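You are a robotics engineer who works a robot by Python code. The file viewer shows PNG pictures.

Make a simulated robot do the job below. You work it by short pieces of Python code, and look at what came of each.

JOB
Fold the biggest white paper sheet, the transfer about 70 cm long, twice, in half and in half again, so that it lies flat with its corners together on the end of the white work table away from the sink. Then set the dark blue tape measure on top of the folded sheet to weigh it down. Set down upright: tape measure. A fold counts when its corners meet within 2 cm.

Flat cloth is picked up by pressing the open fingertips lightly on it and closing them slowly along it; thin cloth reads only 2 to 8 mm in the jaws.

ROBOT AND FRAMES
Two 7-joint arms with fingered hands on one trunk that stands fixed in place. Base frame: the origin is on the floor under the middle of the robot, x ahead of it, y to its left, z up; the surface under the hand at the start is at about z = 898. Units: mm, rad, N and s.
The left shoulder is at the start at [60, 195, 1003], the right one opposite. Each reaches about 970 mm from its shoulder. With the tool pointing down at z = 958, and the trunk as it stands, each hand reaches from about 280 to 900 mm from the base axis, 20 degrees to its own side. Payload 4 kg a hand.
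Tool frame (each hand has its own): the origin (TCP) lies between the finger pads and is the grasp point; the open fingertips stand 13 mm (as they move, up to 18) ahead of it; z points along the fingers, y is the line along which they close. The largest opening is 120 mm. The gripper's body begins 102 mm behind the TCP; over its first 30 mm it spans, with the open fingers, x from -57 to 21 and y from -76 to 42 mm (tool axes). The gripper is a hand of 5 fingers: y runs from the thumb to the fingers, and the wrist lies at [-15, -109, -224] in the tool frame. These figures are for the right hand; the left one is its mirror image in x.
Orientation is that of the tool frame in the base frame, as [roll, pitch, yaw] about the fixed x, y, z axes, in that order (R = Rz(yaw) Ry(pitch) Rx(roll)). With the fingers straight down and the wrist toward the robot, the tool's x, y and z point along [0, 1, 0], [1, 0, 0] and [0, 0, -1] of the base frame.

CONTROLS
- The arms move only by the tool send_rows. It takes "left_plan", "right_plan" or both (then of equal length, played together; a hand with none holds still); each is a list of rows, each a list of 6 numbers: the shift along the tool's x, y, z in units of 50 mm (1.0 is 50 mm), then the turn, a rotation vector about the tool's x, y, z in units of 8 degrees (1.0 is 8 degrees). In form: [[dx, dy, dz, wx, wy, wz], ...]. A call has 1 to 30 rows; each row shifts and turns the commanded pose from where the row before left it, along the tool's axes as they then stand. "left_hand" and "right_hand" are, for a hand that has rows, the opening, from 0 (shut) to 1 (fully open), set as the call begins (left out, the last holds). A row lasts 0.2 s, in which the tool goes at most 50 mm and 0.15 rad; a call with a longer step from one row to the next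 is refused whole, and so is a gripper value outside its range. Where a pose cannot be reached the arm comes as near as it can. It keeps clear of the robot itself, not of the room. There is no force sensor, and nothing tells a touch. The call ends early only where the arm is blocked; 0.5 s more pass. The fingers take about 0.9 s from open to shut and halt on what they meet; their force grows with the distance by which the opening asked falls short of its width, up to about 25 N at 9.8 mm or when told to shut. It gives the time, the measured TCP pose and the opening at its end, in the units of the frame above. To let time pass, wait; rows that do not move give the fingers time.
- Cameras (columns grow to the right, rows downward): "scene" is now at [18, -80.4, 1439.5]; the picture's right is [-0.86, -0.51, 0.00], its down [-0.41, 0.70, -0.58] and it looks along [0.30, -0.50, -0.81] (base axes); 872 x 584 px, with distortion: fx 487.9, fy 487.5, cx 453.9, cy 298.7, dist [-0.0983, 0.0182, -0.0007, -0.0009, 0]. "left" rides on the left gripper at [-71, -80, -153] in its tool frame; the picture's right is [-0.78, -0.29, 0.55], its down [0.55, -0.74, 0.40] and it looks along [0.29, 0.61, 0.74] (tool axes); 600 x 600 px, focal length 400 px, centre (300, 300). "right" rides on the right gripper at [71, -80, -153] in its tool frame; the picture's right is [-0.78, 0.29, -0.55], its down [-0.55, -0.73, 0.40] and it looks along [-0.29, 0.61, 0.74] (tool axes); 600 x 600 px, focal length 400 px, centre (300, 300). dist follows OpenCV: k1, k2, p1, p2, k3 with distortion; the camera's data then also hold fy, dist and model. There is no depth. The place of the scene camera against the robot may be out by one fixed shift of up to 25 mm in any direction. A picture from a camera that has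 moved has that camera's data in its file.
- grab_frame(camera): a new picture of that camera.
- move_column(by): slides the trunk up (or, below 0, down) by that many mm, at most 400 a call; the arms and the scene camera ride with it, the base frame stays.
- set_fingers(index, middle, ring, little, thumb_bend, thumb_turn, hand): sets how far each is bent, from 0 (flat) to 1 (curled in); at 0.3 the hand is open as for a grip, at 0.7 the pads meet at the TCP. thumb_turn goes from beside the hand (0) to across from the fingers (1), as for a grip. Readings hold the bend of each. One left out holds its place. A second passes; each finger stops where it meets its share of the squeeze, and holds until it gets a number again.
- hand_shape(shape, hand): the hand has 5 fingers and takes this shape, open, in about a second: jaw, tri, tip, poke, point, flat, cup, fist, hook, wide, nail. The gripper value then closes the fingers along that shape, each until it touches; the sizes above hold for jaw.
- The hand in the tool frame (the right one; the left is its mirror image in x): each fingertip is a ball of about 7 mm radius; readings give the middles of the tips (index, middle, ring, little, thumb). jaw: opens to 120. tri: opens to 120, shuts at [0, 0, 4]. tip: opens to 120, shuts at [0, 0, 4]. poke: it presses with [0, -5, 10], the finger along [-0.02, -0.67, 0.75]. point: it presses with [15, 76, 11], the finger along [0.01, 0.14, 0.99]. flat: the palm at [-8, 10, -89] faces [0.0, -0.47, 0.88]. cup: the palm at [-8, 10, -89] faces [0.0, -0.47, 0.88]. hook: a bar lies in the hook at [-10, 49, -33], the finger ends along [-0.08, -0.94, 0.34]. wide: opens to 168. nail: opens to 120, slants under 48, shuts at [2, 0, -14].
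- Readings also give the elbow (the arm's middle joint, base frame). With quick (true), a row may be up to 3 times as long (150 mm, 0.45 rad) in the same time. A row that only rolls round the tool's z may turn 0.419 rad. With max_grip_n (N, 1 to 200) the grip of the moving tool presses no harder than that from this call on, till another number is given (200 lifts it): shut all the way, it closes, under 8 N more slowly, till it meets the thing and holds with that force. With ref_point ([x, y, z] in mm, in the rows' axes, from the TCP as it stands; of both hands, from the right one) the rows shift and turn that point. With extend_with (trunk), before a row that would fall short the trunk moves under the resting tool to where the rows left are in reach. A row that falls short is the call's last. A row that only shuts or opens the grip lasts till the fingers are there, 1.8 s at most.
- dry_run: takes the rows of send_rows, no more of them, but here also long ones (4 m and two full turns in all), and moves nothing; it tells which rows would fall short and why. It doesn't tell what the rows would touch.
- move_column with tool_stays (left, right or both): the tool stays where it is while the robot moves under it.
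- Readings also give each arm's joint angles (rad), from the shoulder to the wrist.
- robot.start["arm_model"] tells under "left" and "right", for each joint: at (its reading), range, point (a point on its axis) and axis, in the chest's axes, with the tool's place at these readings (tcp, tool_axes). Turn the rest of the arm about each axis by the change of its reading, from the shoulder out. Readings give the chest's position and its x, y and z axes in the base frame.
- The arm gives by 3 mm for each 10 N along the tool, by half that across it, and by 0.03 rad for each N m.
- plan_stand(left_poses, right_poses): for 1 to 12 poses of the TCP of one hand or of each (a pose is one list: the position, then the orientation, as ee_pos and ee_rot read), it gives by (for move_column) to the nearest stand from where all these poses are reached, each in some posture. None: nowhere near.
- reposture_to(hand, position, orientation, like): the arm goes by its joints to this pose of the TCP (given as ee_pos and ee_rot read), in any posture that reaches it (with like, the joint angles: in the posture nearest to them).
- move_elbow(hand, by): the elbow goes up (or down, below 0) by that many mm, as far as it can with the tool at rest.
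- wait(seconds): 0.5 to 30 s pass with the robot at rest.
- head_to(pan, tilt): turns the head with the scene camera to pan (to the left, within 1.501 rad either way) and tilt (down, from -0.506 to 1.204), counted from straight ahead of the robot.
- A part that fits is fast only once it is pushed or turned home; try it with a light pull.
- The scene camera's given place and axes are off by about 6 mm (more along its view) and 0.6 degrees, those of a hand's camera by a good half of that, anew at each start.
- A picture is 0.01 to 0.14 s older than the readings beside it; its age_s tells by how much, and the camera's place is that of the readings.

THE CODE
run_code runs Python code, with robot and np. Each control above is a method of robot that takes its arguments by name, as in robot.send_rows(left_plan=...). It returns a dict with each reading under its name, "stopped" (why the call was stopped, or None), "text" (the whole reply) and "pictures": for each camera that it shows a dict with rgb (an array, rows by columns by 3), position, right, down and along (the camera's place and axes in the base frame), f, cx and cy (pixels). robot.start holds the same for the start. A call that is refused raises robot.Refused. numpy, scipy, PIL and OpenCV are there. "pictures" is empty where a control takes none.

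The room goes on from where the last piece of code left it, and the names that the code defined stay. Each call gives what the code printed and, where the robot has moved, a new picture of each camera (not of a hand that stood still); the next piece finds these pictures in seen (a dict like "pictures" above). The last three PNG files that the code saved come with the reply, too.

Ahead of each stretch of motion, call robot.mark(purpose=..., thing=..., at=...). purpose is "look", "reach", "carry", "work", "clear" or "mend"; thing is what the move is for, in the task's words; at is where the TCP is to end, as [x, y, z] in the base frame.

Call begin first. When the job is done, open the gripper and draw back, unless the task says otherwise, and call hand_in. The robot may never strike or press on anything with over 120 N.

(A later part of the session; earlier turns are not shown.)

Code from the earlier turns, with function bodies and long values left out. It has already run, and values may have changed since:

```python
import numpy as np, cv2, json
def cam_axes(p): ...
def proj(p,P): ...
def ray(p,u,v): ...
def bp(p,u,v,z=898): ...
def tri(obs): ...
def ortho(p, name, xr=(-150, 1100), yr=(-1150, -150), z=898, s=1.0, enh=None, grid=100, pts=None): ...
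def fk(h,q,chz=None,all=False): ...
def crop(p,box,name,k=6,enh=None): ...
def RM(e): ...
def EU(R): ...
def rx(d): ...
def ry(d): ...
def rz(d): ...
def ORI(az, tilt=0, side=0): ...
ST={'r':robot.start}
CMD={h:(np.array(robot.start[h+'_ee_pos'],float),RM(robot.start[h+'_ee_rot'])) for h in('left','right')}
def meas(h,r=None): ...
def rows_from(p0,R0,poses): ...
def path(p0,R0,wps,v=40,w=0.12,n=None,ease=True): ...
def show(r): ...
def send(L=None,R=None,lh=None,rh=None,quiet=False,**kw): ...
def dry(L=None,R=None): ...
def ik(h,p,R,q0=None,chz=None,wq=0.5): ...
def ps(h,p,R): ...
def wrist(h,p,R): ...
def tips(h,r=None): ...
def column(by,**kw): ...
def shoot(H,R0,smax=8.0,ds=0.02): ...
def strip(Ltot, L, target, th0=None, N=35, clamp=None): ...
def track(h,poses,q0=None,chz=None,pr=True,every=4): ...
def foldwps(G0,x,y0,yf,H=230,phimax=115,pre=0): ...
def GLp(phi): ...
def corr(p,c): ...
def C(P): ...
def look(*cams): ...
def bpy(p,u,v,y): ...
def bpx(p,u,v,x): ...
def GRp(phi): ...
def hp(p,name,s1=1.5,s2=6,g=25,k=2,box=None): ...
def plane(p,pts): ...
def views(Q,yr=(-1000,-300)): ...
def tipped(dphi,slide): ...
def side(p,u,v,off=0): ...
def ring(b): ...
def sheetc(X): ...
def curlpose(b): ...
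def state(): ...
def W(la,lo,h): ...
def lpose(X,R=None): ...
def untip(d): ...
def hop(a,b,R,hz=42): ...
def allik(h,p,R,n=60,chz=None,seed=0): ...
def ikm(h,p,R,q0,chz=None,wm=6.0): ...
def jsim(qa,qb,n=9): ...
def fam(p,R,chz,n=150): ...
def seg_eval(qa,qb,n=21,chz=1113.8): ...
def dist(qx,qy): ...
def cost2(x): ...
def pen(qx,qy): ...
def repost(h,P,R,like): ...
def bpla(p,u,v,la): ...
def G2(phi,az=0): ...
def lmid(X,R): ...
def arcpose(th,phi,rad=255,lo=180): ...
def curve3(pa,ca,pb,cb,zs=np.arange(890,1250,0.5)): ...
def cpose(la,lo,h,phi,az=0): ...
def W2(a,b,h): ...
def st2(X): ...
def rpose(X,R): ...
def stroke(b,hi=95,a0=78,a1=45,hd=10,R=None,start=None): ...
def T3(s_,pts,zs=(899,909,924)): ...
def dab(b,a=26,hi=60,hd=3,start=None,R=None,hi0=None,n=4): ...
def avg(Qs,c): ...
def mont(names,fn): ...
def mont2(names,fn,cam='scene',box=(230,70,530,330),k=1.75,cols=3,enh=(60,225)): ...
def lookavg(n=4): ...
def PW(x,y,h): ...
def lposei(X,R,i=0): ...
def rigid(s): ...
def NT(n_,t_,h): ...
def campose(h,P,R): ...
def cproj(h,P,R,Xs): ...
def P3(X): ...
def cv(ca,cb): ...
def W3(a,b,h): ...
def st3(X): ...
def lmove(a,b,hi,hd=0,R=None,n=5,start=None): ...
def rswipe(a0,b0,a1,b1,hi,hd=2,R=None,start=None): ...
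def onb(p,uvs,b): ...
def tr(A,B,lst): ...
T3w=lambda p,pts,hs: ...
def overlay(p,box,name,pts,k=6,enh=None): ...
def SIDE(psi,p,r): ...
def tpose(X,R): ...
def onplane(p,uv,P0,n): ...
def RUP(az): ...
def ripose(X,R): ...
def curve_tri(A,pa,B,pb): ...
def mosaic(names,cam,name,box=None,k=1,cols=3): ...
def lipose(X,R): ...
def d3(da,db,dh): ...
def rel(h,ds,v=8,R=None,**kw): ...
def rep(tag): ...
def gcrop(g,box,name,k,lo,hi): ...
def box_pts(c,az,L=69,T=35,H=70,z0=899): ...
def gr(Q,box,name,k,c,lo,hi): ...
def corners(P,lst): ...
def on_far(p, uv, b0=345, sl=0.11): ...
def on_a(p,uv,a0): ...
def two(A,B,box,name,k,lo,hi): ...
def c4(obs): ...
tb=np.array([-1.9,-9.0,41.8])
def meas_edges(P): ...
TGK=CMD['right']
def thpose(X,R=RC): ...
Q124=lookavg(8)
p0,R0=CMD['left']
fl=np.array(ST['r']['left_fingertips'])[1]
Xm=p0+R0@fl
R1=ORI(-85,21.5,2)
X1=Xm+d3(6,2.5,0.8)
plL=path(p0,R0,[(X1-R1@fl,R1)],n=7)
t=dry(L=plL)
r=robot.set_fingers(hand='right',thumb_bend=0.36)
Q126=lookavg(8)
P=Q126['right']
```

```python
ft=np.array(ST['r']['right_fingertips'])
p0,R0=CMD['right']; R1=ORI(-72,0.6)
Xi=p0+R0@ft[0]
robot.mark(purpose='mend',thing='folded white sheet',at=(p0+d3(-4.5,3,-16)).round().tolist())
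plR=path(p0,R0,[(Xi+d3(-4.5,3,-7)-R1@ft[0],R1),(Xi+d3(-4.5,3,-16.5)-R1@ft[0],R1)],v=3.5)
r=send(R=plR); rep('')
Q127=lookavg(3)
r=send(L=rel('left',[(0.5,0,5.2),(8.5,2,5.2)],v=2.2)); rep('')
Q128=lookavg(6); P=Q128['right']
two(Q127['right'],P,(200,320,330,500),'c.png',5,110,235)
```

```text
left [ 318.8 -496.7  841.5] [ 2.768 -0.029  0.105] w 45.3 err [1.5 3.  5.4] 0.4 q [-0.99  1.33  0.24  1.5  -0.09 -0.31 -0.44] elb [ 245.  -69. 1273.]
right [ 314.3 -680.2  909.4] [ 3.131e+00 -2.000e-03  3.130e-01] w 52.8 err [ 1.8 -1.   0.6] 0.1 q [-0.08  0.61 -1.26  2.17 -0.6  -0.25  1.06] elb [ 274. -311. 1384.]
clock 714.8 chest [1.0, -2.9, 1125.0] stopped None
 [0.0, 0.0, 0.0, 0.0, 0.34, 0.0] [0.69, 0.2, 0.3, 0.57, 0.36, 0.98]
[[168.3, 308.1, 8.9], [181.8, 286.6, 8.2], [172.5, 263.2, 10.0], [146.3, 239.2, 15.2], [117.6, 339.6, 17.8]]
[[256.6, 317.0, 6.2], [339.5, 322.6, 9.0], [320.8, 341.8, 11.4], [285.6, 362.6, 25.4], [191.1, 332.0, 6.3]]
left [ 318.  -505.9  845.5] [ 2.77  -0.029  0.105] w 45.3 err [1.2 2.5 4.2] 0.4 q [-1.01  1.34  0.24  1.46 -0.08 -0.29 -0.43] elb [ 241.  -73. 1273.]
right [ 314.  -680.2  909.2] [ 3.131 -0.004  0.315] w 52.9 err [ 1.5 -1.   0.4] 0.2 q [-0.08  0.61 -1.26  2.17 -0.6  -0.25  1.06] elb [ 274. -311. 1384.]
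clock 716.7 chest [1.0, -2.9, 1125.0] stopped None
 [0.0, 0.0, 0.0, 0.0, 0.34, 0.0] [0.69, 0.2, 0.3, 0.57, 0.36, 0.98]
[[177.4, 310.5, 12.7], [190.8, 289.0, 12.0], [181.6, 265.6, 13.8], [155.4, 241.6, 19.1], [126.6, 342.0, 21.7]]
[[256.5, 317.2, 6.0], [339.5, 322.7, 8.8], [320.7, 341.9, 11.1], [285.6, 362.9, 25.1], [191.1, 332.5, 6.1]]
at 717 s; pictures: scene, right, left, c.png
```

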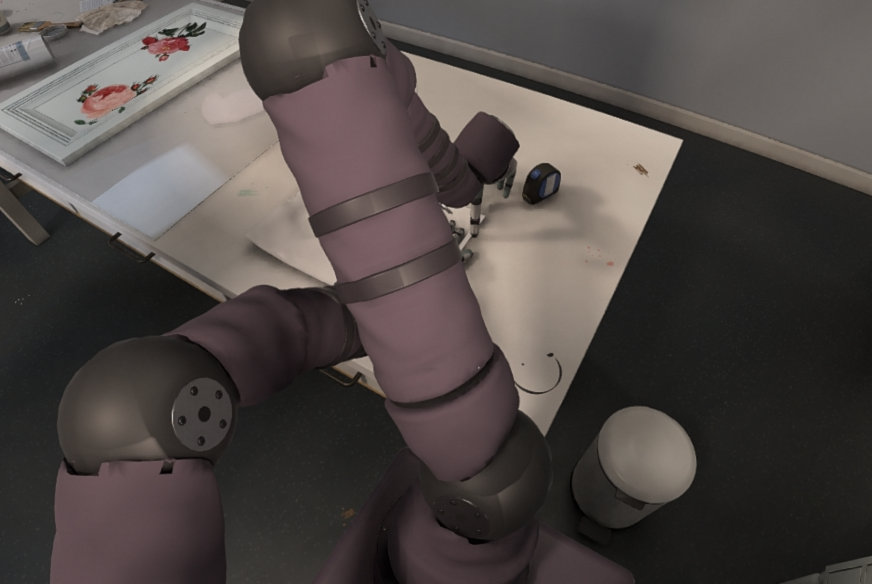

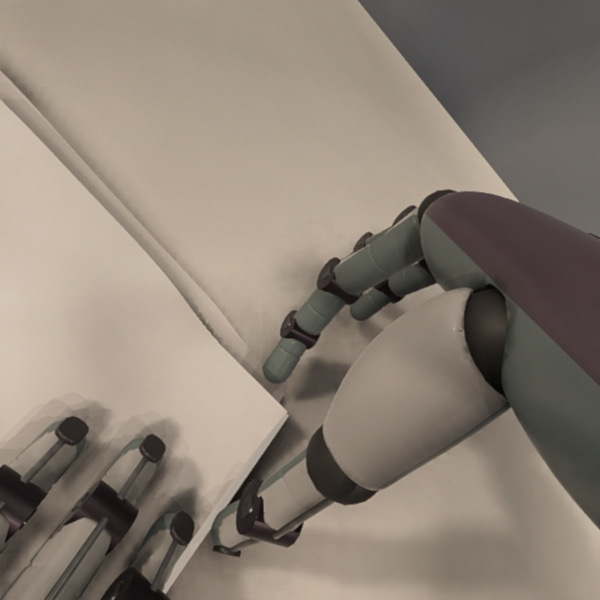

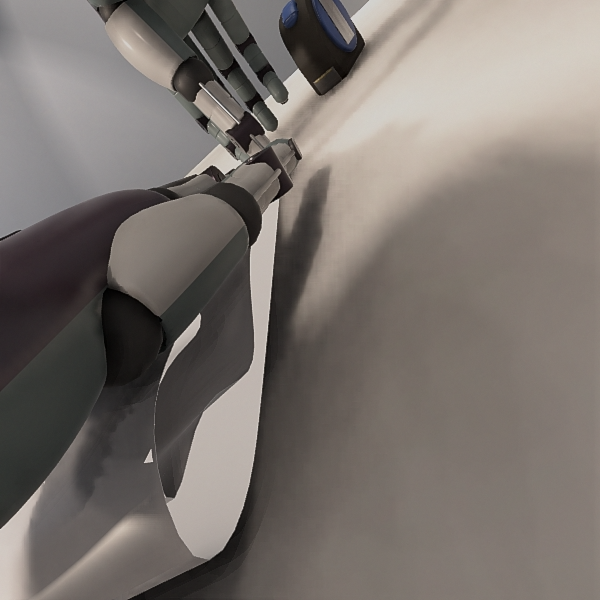

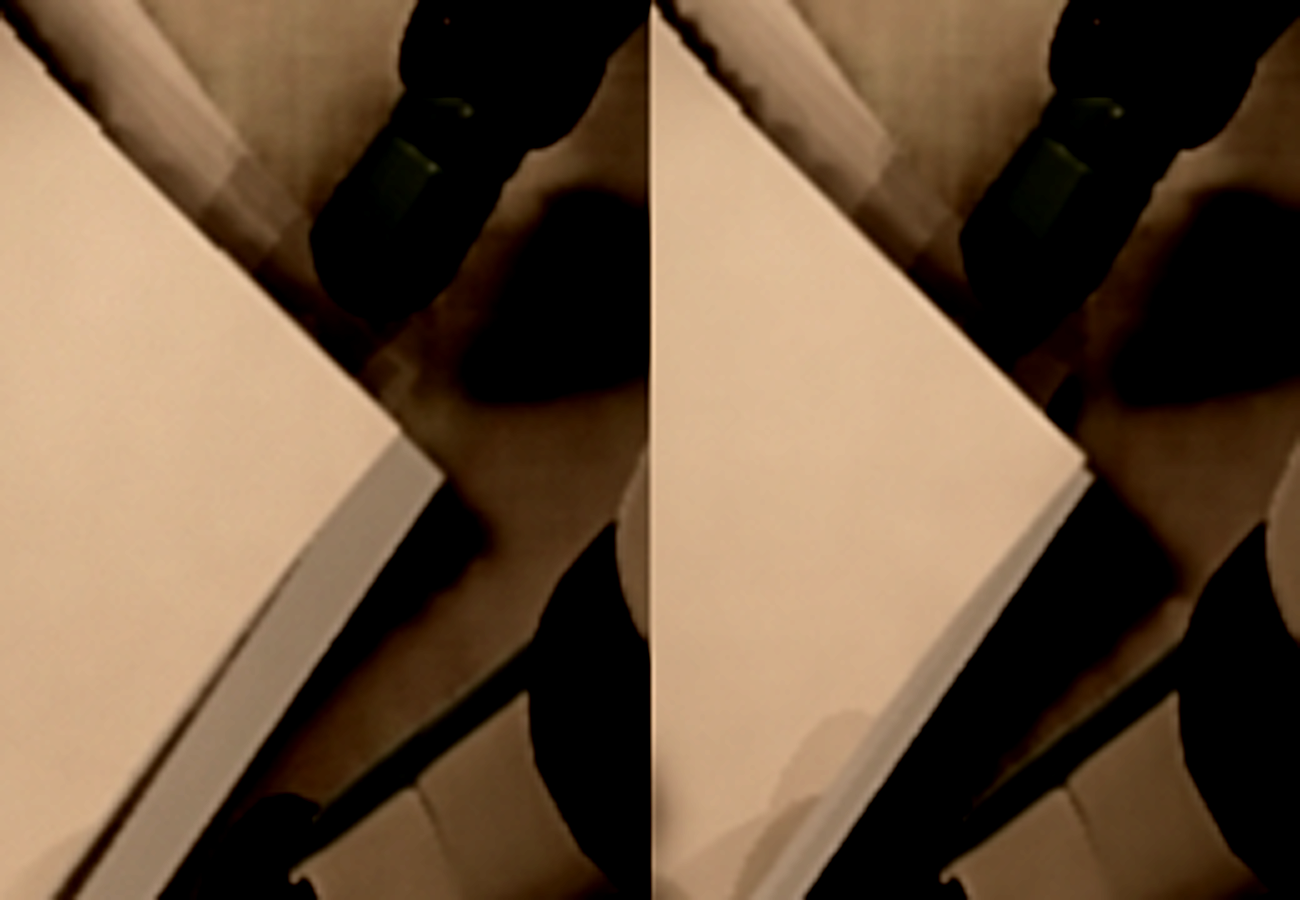

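```python
Q128=lookavg(10); P=Q128['right']
crop(P,(245,375,305,465),'c.png',k=12,enh=(110,190))
corners(P,[('B1',(289,415.5),0),('T1',(283,386),2),('B2',(287.5,412),8)])
T3w(P,[('B2open',(230,352)),('T1open',(245,347)),('B2o2',(100,203)),('T2o2',(105,200)),('T1o2',(110,185)),('B2o3',(0,100)),('T1o3',(0,70))],[3,8,14])
```

```text
{'B1': [244.4, 334.7, 0.0], 'T1': [253.6, 324.4, 2.0], 'B2': [241.0, 329.9, 8.0]}
{'B1-T1': 14.0, 'B1-B2': 9.9, 'T1-B2': 15.0}
B2open [[250.0, 294.0, 3.0], [247.0, 293.0, 8.0], [243.0, 292.0, 14.0]]
T1open [[257.0, 298.0, 3.0], [254.0, 297.0, 8.0], [250.0, 296.0, 14.0]]
B2o2 [[267.0, 208.0, 3.0], [264.0, 210.0, 8.0], [260.0, 212.0, 14.0]]
T2o2 [[270.0, 208.0, 3.0], [267.0, 210.0, 8.0], [262.0, 212.0, 14.0]]
T1o2 [[278.0, 204.0, 3.0], [275.0, 206.0, 8.0], [270.0, 208.0, 14.0]]
B2o3 [[276.0, 150.0, 3.0], [272.0, 154.0, 8.0], [268.0, 158.0, 14.0]]
T1o3 [[288.0, 138.0, 3.0], [284.0, 142.0, 8.0], [279.0, 147.0, 14.0]]
at 717 s; pictures: c.png
```

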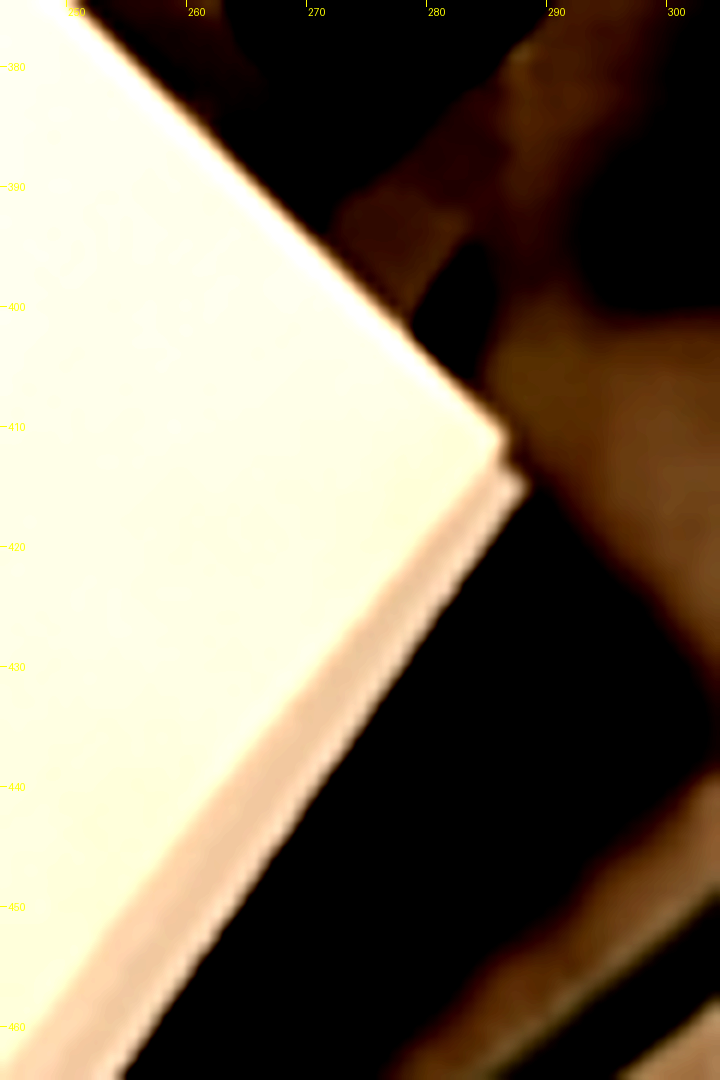

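```python
robot.mark(purpose='mend',thing='folded white sheet',at=(CMD['left'][0]+d3(8,-2,-2)).round().tolist())
r=send(L=rel('left',[(0.3,0,-2.2),(8.5,-2,-2.2)],v=2)); rep('')
Q129=lookavg(8); P=Q129['right']
two(Q128['right'],P,(200,320,330,500),'c.png',5,110,235)
crop(P,(245,365,305,465),'c2.png',k=11,enh=(130,225))
```

```text
left [ 321.8 -514.3  843.1] [ 2.77  -0.029  0.105] w 45.3 err [1.6 2.1 4. ] 0.4 q [-1.01  1.36  0.24  1.42 -0.09 -0.27 -0.43] elb [ 238.  -76. 1263.]
right [ 314.  -680.2  909.2] [ 3.131 -0.004  0.315] w 52.5 err [ 1.5 -1.   0.4] 0.2 q [-0.08  0.61 -1.26  2.17 -0.6  -0.25  1.06] elb [ 274. -311. 1384.]
clock 718.7 chest [1.0, -2.9, 1125.0] stopped None
 [0.0, 0.0, 0.0, 0.0, 0.34, 0.0] [0.69, 0.2, 0.3, 0.57, 0.36, 0.98]
[[186.3, 308.2, 10.3], [199.7, 286.7, 9.6], [190.5, 263.3, 11.4], [164.3, 239.3, 16.7], [135.6, 339.7, 19.3]]
[[256.5, 317.2, 6.0], [339.5, 322.7, 8.8], [320.7, 341.9, 11.1], [285.6, 362.9, 25.1], [191.1, 332.5, 6.1]]
at 719 s; pictures: scene, left, c.png, c2.png
```

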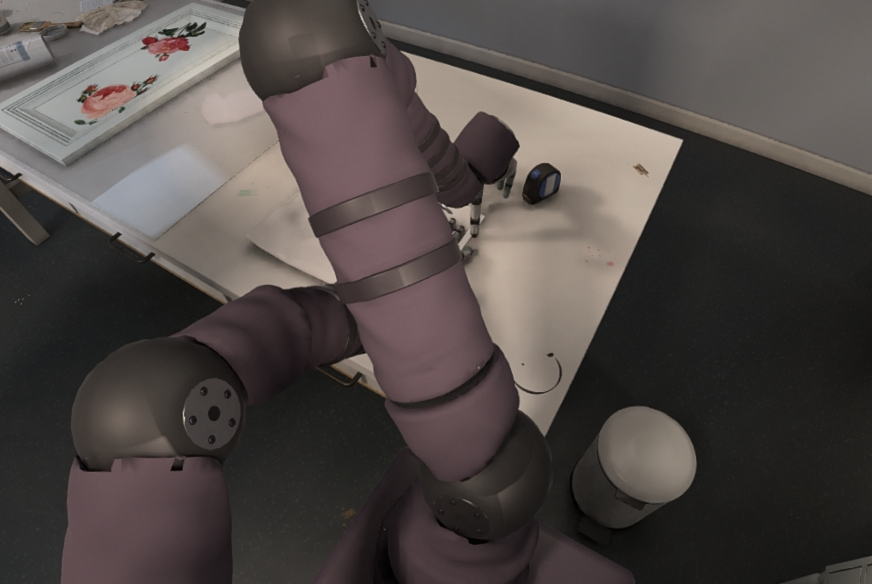

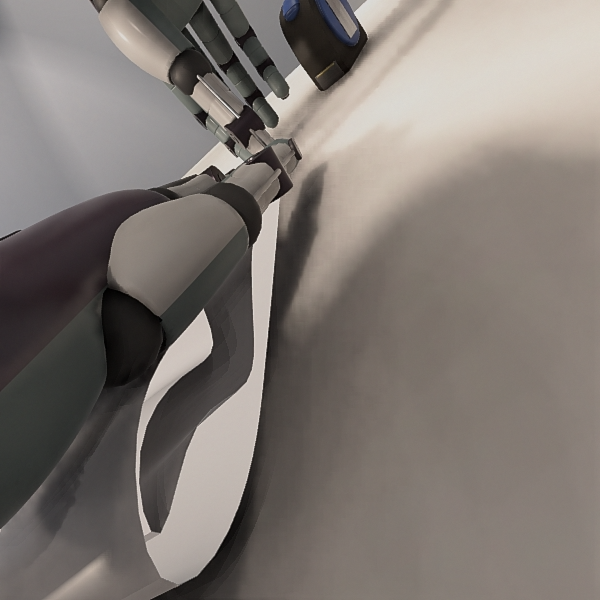

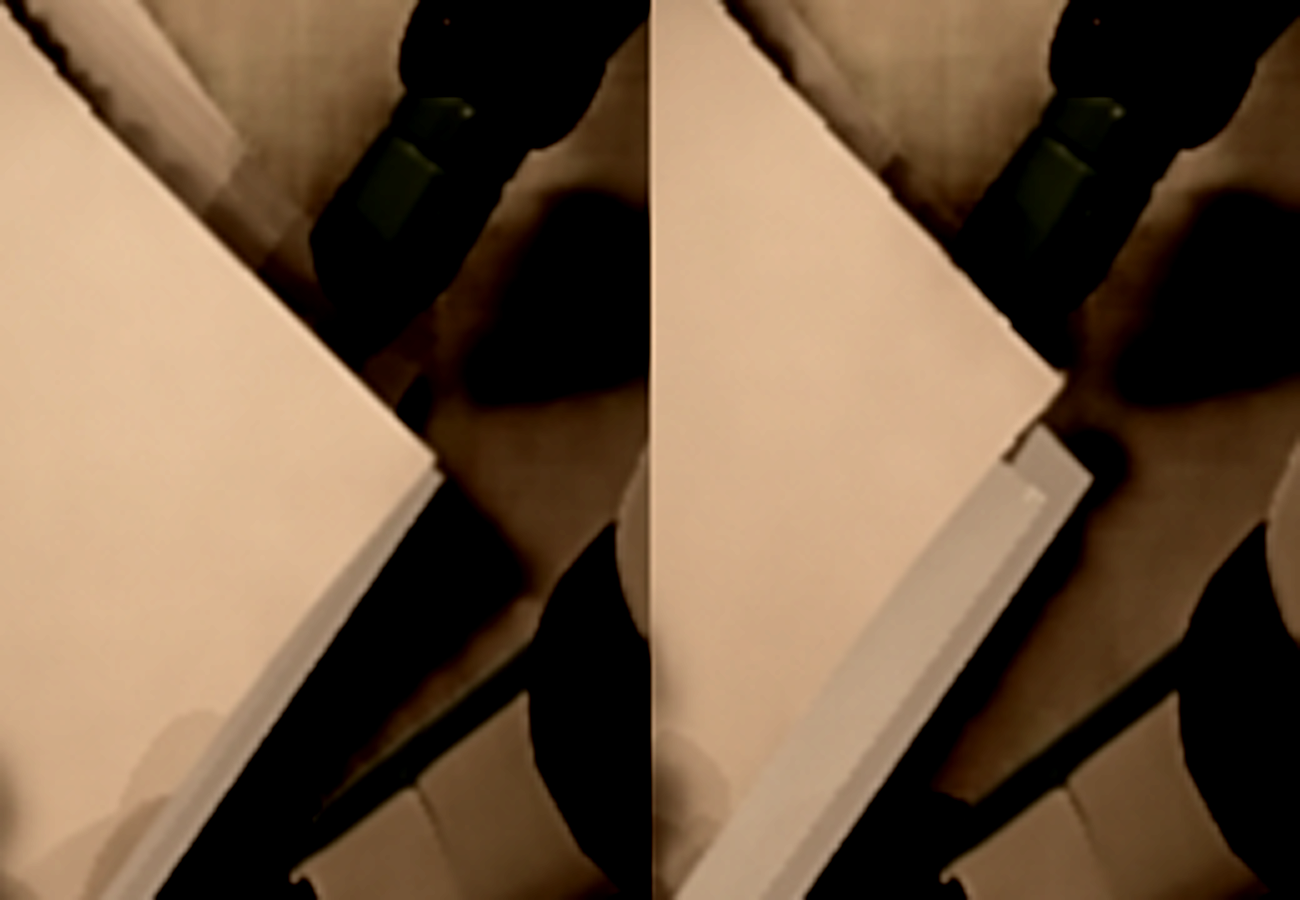

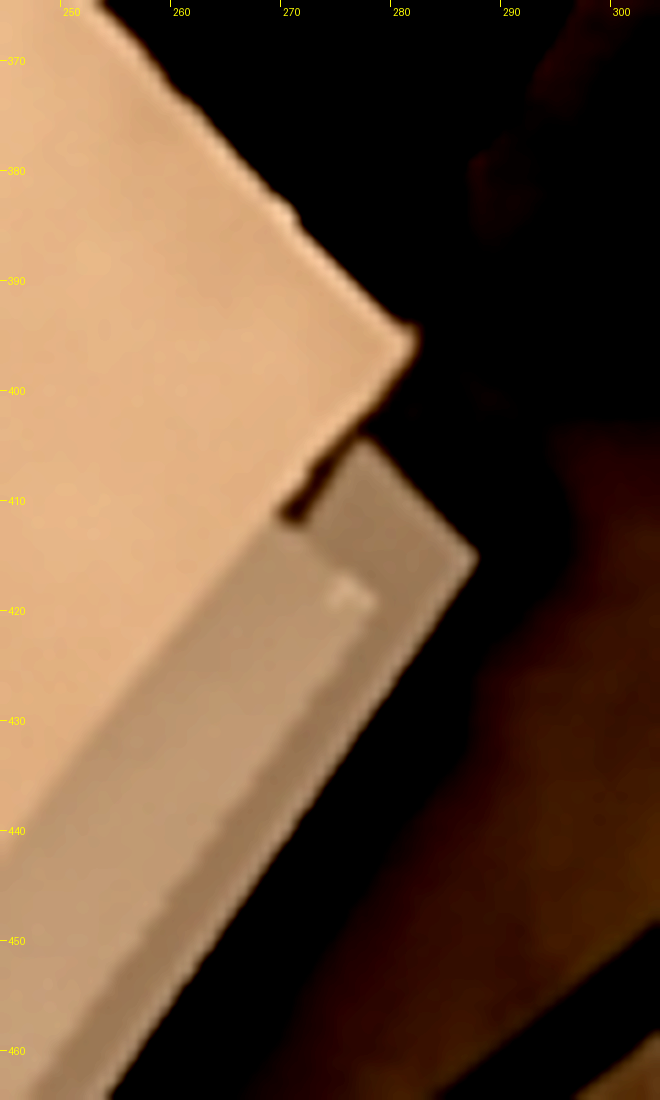

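```python
corners(P,[('B1',(288.5,415.5),0),('T2',(279,419),4),('B2',(283,395.5),8)])
T3w(P,[('T1far',(272,411)),('T1far2',(277,404)),('T2far',(248,463)),('B1far',(254,464)),('B2far',(245,443))],[0,2,4,7])
robot.mark(purpose='mend',thing='folded white sheet',at=(CMD['right'][0]+d3(0.5,-4,0)).round().tolist())
r=send(L=rel('left',[(0,0,-2)],n=2),R=rel('right',[(1.5,0,7),(1.5,-4,10)],v=3),quiet=True)
r=robot.set_fingers(hand='right',thumb_bend=0.47); ST['r']=r; rep(''); print(r['right_fingertips'])
Q130=lookavg(8); P=Q130['right']
tp=tips('right')
overlay(P,(190,340,320,530),'c.png',[('i',np.r_[tp[0][:2],901]),('t',np.r_[tp[4][:2],902]),('I',tp[0]),('T',tp[4])],k=6,enh=(90,225))
```

```text
{'B1': [244.2, 334.5, 0.0], 'T2': [237.8, 329.4, 4.0], 'B2': [246.2, 324.4, 8.0]}
{'B1-T2': 9.1, 'B1-B2': 13.0, 'T2-B2': 10.6}
T1far [[241.0, 326.0, 0.0], [240.0, 325.0, 2.0], [239.0, 325.0, 4.0], [237.0, 324.0, 7.0]]
T1far2 [[245.0, 327.0, 0.0], [244.0, 326.0, 2.0], [243.0, 325.0, 4.0], [242.0, 324.0, 7.0]]
T2far [[215.0, 327.0, 0.0], [215.0, 327.0, 2.0], [214.0, 326.0, 4.0], [213.0, 325.0, 7.0]]
B1far [[216.0, 330.0, 0.0], [216.0, 329.0, 2.0], [215.0, 328.0, 4.0], [214.0, 327.0, 7.0]]
B2far [[221.0, 322.0, 0.0], [221.0, 321.0, 2.0], [220.0, 321.0, 4.0], [219.0, 320.0, 7.0]]
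 [0.0, 0.0, 0.0, 0.0, 0.34, 0.0] [0.69, 0.2, 0.3, 0.57, 0.45, 1.0]
[[186.0, 308.8, 8.3], [199.5, 287.2, 7.7], [190.2, 263.9, 9.4], [164.0, 239.8, 14.7], [135.2, 340.3, 17.1]]
[[258.0, 313.8, 15.1], [341.0, 319.4, 17.8], [322.2, 338.6, 20.2], [287.0, 359.4, 34.3], [209.1, 326.2, 14.5]]
[[6.0, 7.7, 4.3], [-11.0, 89.1, 2.3], [-27.4, 67.9, -0.3], [-43.2, 30.3, -14.8], [0.5, -42.5, 4.4]]
at 721 s; pictures: scene, right, c.png
```

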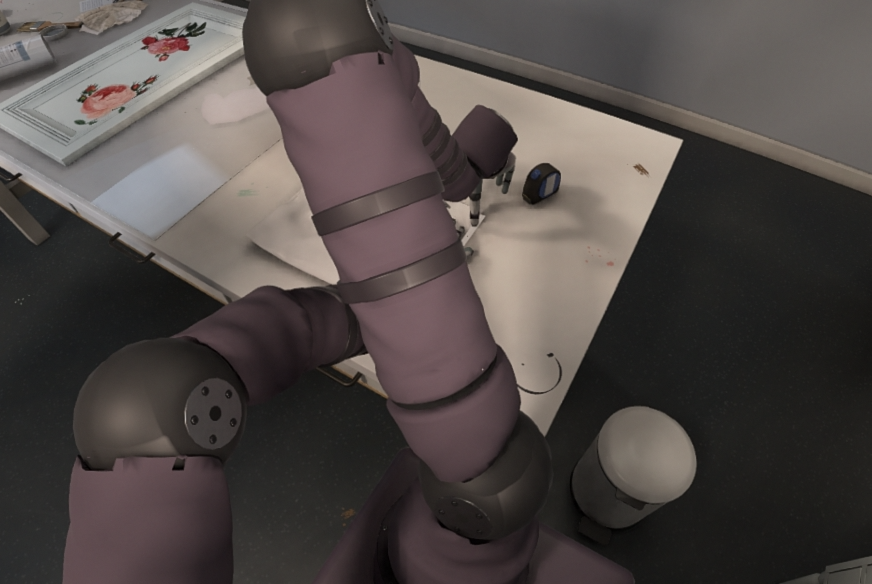

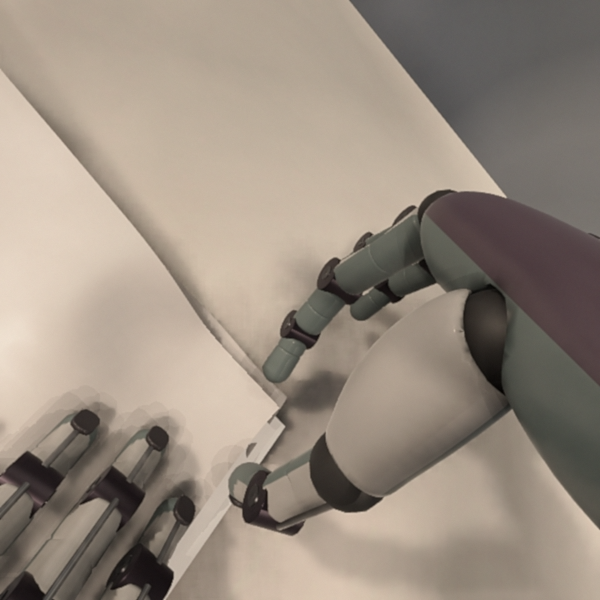

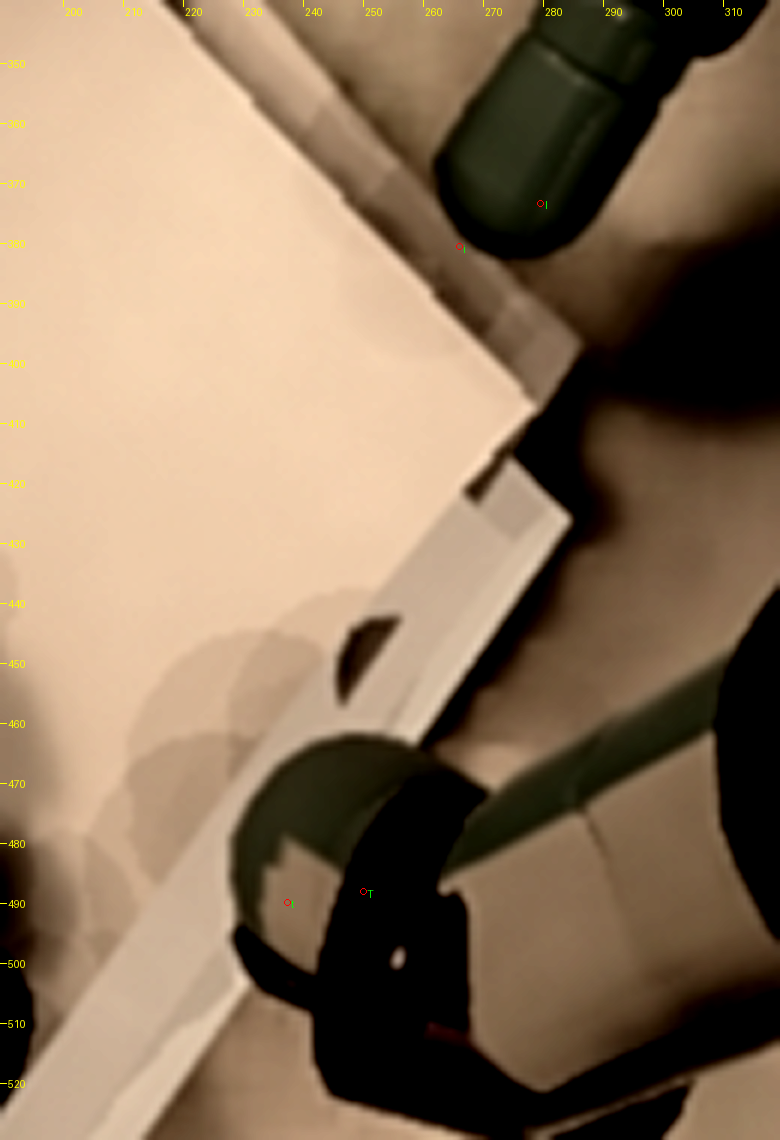

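```python
ft=np.array(ST['r']['right_fingertips'])
p0,R0=CMD['right']; R1=ORI(-72,-0.9)
Xi=p0+R0@ft[0]
plR=path(p0,R0,[(Xi+d3(-0.8,0,-10)-R1@ft[0],R1)],n=4)
robot.mark(purpose='mend',thing='folded white sheet',at=plR[-1][0].round().tolist())
r=send(R=plR); rep('')
r=send(L=rel('left',[(0,0,5.5)],n=2),quiet=True); rep('')
Q131=lookavg(4)
r=robot.set_fingers(hand='right',thumb_bend=0.535); ST['r']=r; rep(''); print(r['right_fingertips'])
Q132=lookavg(8); P=Q132['right']
two(Q131['right'],P,(200,340,330,520),'c.png',5,110,225)
```

```text
left [ 321.2 -514.2  840.8] [ 2.767 -0.03   0.105] w 45.3 err [1.  2.2 3.7] 0.3 q [-1.01  1.37  0.24  1.42 -0.09 -0.27 -0.43] elb [ 241.  -81. 1263.]
right [ 317.9 -681.1  911.4] [-3.129e+00  2.000e-03  3.140e-01] w 35.6 err [ 1.3 -1.8  2.4] 0.2 q [-0.06  0.58 -1.22  2.14 -0.63 -0.2   1.06] elb [ 265. -317. 1388.]
clock 722.3 chest [1.0, -2.9, 1125.1] stopped None
 [0.0, 0.0, 0.0, 0.0, 0.34, 0.0] [0.69, 0.2, 0.3, 0.57, 0.46, 1.0]
[[185.9, 308.9, 8.3], [199.3, 287.3, 7.7], [190.1, 264.0, 9.4], [163.9, 239.9, 14.7], [135.1, 340.4, 17.1]]
[[258.0, 313.6, 8.0], [341.0, 319.1, 9.0], [322.3, 338.3, 11.9], [287.4, 359.1, 26.9], [209.0, 326.0, 8.5]]
 [0.0, 0.0, 0.0, 0.0, 0.34, 0.0] [0.7, 0.2, 0.3, 0.57, 0.46, 1.0]
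[[185.4, 308.5, 13.0], [198.9, 286.9, 12.3], [189.7, 263.6, 14.1], [163.6, 239.5, 19.4], [134.6, 339.9, 21.9]]
[[258.0, 313.7, 8.0], [341.0, 319.2, 9.0], [322.3, 338.4, 11.9], [287.4, 359.2, 26.9], [209.0, 326.1, 8.5]]
 [0.0, 0.0, 0.0, 0.0, 0.34, 0.0] [0.69, 0.2, 0.3, 0.57, 0.48, 1.0]
[[185.5, 308.5, 13.4], [199.0, 287.0, 12.7], [189.8, 263.6, 14.5], [163.7, 239.5, 19.8], [134.7, 339.9, 22.3]]
[[257.9, 313.7, 8.1], [340.8, 319.2, 8.8], [322.2, 338.4, 11.8], [287.4, 359.2, 26.9], [215.9, 325.6, 9.5]]
[[6.0, 7.7, 4.3], [-11.0, 89.1, 2.3], [-27.4, 67.9, -0.3], [-43.2, 30.3, -14.8], [0.0, -35.5, 3.6]]
at 724 s; pictures: scene, right, left, c.png
```

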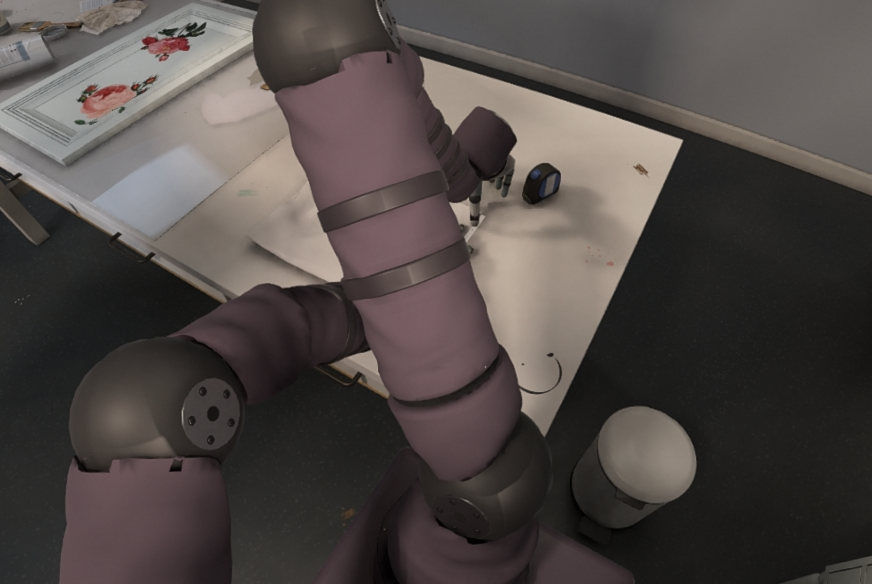

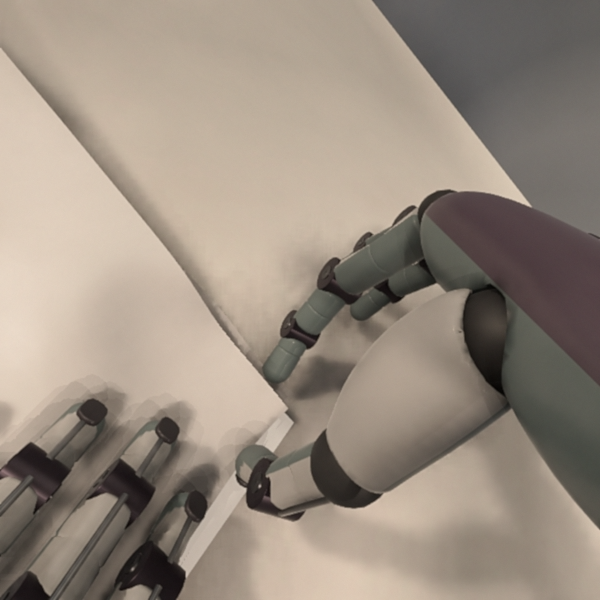

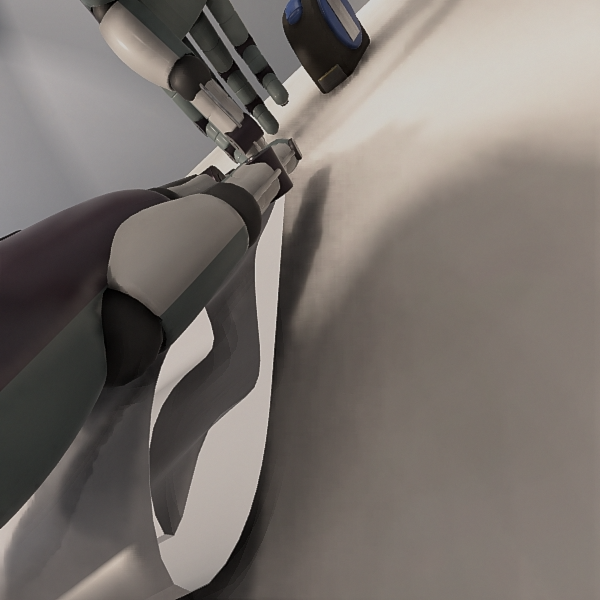

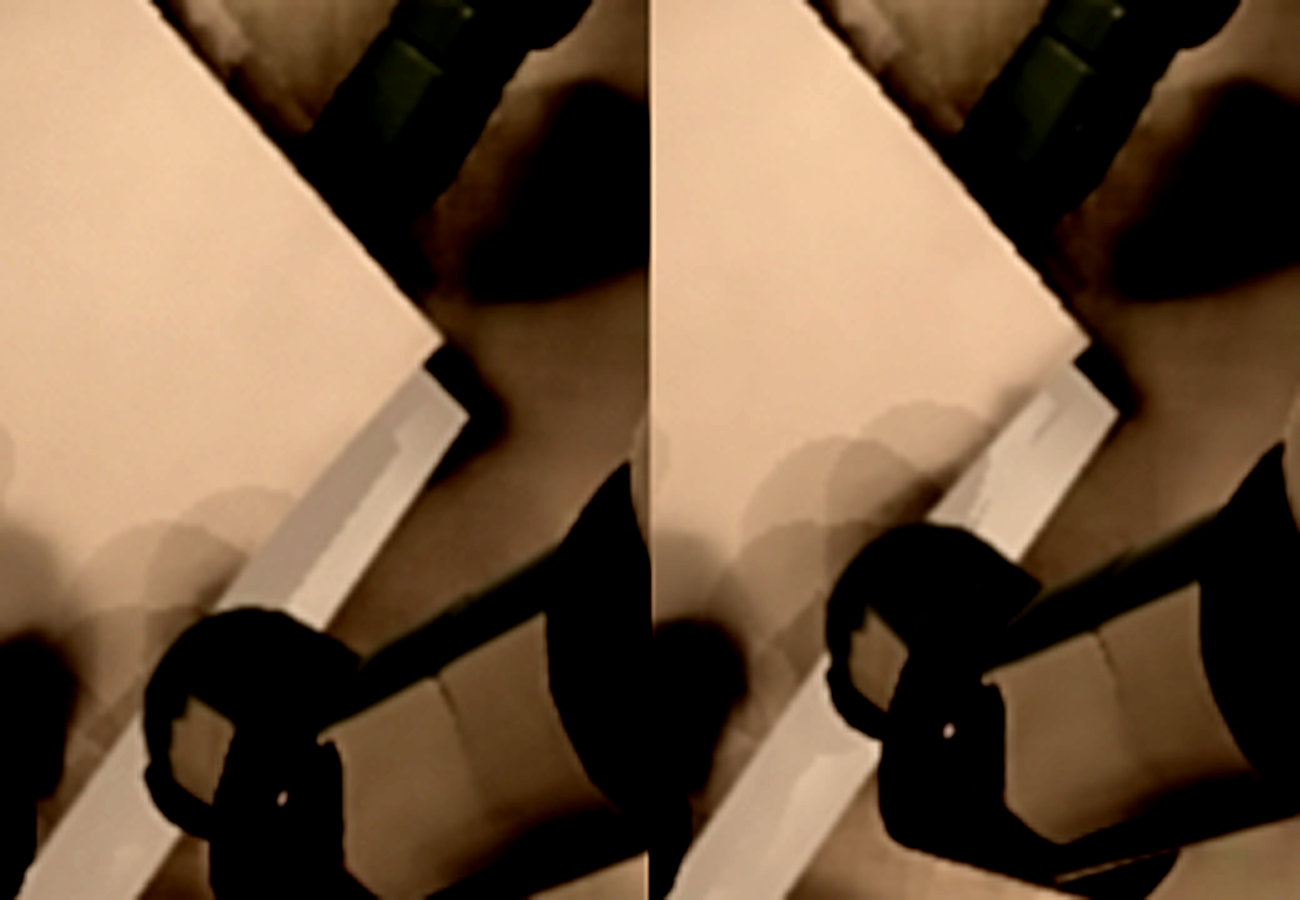

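```python
robot.mark(purpose='mend',thing='folded white sheet',at=(CMD['left'][0]+d3(-58,-3,0)).round().tolist())
plL=rel('left',[(-3,0,12),(-35,-2,20),(-66,-3,14),(-63,-3,4),(-58,-3,0)],v=8)
t=dry(L=plL); print(len(plL),t[:40])
r=send(L=plL); rep('')
Q133=lookavg(6); P=Q133['right']
two(Q132['right'],P,(200,340,330,520),'c.png',5,110,225)
```

```text
13 every row is in reach
left fingertips at
left [ 314.5 -454.8  847.9] [ 2.768 -0.03   0.103] w 45.3 err [1.4 4.  5.3] 0.2 q [-0.94  1.24  0.26  1.68 -0.09 -0.39 -0.46] elb [ 256.  -44. 1299.]
right [ 317.8 -681.   911.5] [-3.126e+00  2.000e-03  3.140e-01] w 28.4 err [ 1.2 -1.7  2.5] 0.1 q [-0.05  0.57 -1.22  2.14 -0.63 -0.2   1.06] elb [ 261. -316. 1387.]
clock 726.8 chest [1.0, -2.7, 1125.0] stopped None
 [0.0, 0.0, 0.0, 0.0, 0.34, 0.0] [0.69, 0.2, 0.3, 0.57, 0.48, 1.0]
[[126.3, 305.3, 15.3], [139.8, 283.8, 14.6], [130.5, 260.4, 16.4], [104.4, 236.4, 21.7], [75.4, 336.8, 24.2]]
[[257.9, 313.7, 8.1], [340.8, 319.2, 8.8], [322.2, 338.4, 11.8], [287.4, 359.2, 26.9], [215.9, 325.6, 9.5]]
at 727 s; pictures: scene, left, c.png
```

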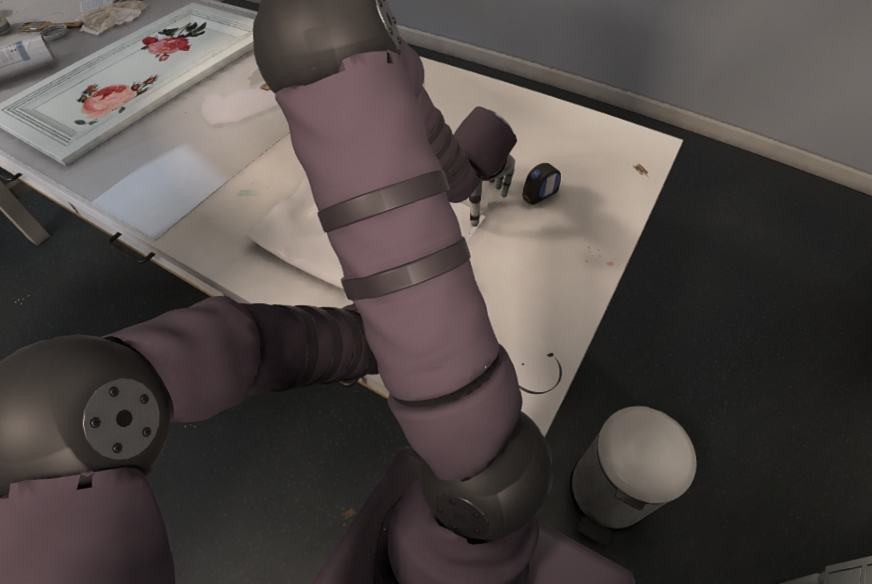

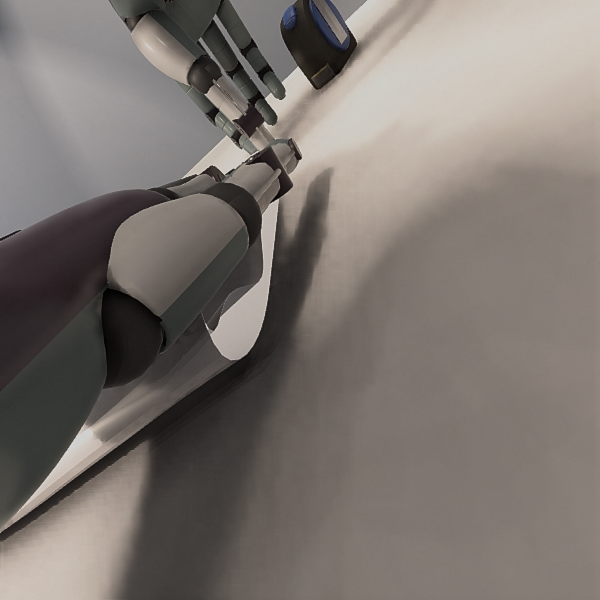

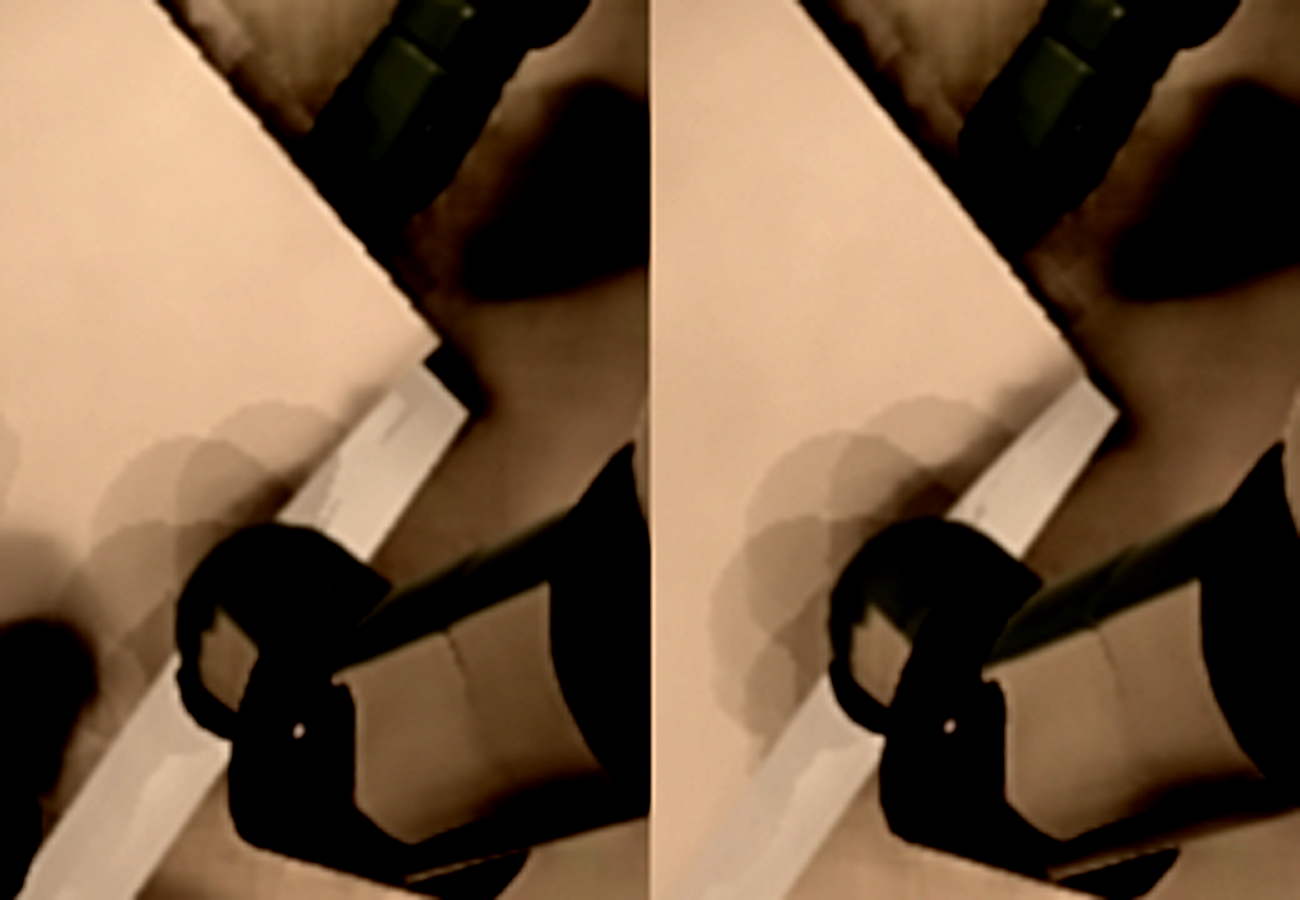

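```python
rep('')
print(TGK, tb)
P=look()
from PIL import Image
for k in P: Image.fromarray(P[k]['rgb']).save(f'/tmp/now_{k}.png')
```

```text
 [0.0, 0.0, 0.0, 0.0, 0.34, 0.0] [0.69, 0.2, 0.3, 0.57, 0.48, 1.0]
[[126.3, 305.3, 15.3], [139.8, 283.8, 14.6], [130.5, 260.4, 16.4], [104.4, 236.4, 21.7], [75.4, 336.8, 24.2]]
[[257.9, 313.7, 8.1], [340.8, 319.2, 8.8], [322.2, 338.4, 11.8], [287.4, 359.2, 26.9], [215.9, 325.6, 9.5]]
(array([ 244.18089965, -785.09002045,  943.8       ]), array([[ 3.42020143e-01,  9.39692621e-01,  1.15079156e-16],
       [ 9.39692621e-01, -3.42020143e-01, -4.18853874e-17],
       [ 1.23259516e-32,  1.22464680e-16, -1.00000000e+00]])) [-1.9 -9.  41.8]
at 727 s; pictures: now_scene.png, now_right.png, now_left.png
```

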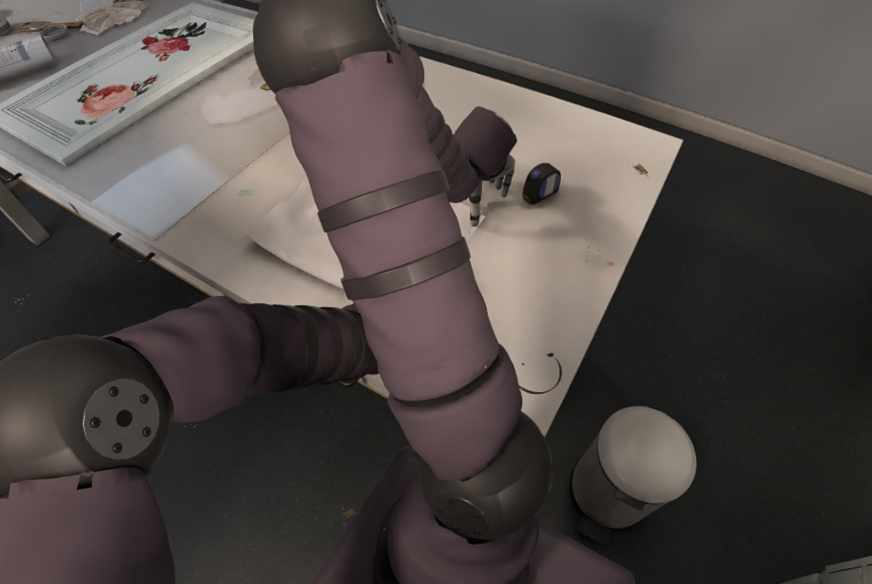

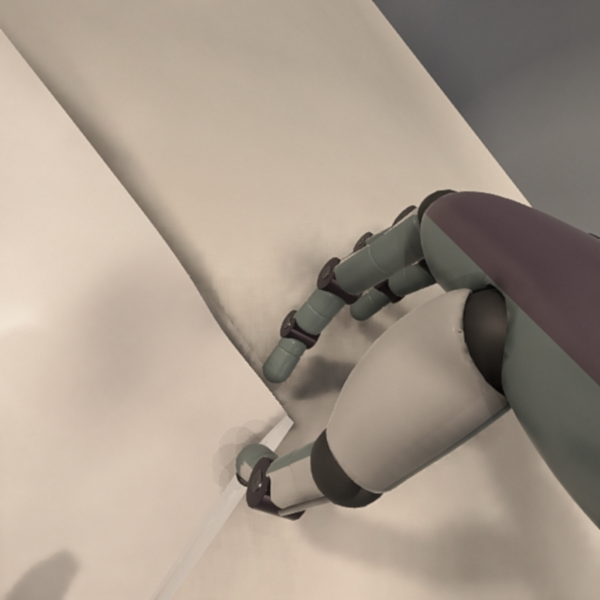

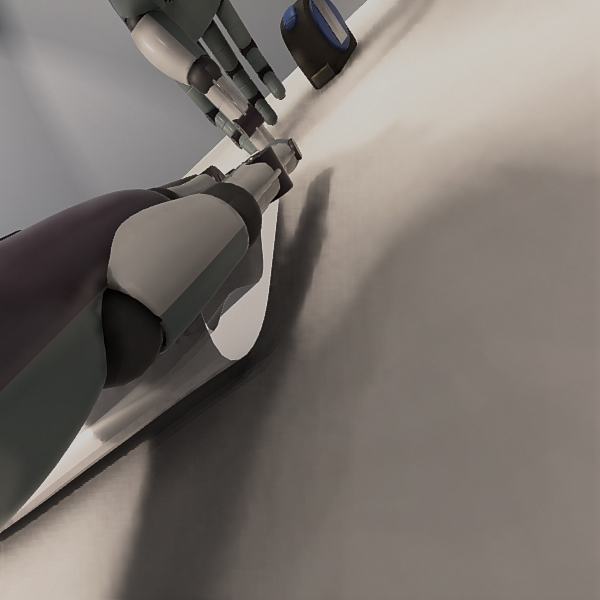

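```python
robot.mark(purpose='work',thing='white paper sheet',at=(CMD['left'][0]+d3(0,0,-9)).tolist())
r=send(L=rel('left',[(0,0,-9)],v=3))
rep('')
Q134=lookavg(3)
crop(Q134['right'],(200,330,360,490),'/tmp/a.png',k=6,enh=(90,230))
crop(Q134['left'],(150,120,400,420),'/tmp/b.png',k=3)
```

```text
left [ 314.1 -457.3  838.6] [ 2.762 -0.03   0.103] w 45.3 err [1.  1.5 5. ] 0.3 q [-0.94  1.26  0.26  1.67 -0.1  -0.41 -0.46] elb [ 259.  -48. 1288.]
right [ 317.7 -681.   911.5] [-3.126e+00  2.000e-03  3.140e-01] w 28.1 err [ 1.1 -1.7  2.5] 0.1 q [-0.05  0.57 -1.22  2.14 -0.63 -0.2   1.06] elb [ 261. -316. 1387.]
clock 728.4 chest [0.9, -2.6, 1125.0] stopped None
 [0.0, 0.0, 0.0, 0.0, 0.34, 0.0] [0.69, 0.2, 0.3, 0.57, 0.48, 1.0]
[[128.3, 306.2, 6.6], [142.6, 284.8, 7.2], [133.7, 260.4, 7.6], [106.4, 237.2, 12.8], [77.4, 337.6, 15.2]]
[[257.8, 313.8, 8.1], [340.8, 319.3, 8.8], [322.2, 338.5, 11.8], [287.3, 359.3, 26.9], [215.9, 325.7, 9.5]]
at 729 s; pictures: scene, left, a.png, b.png
```

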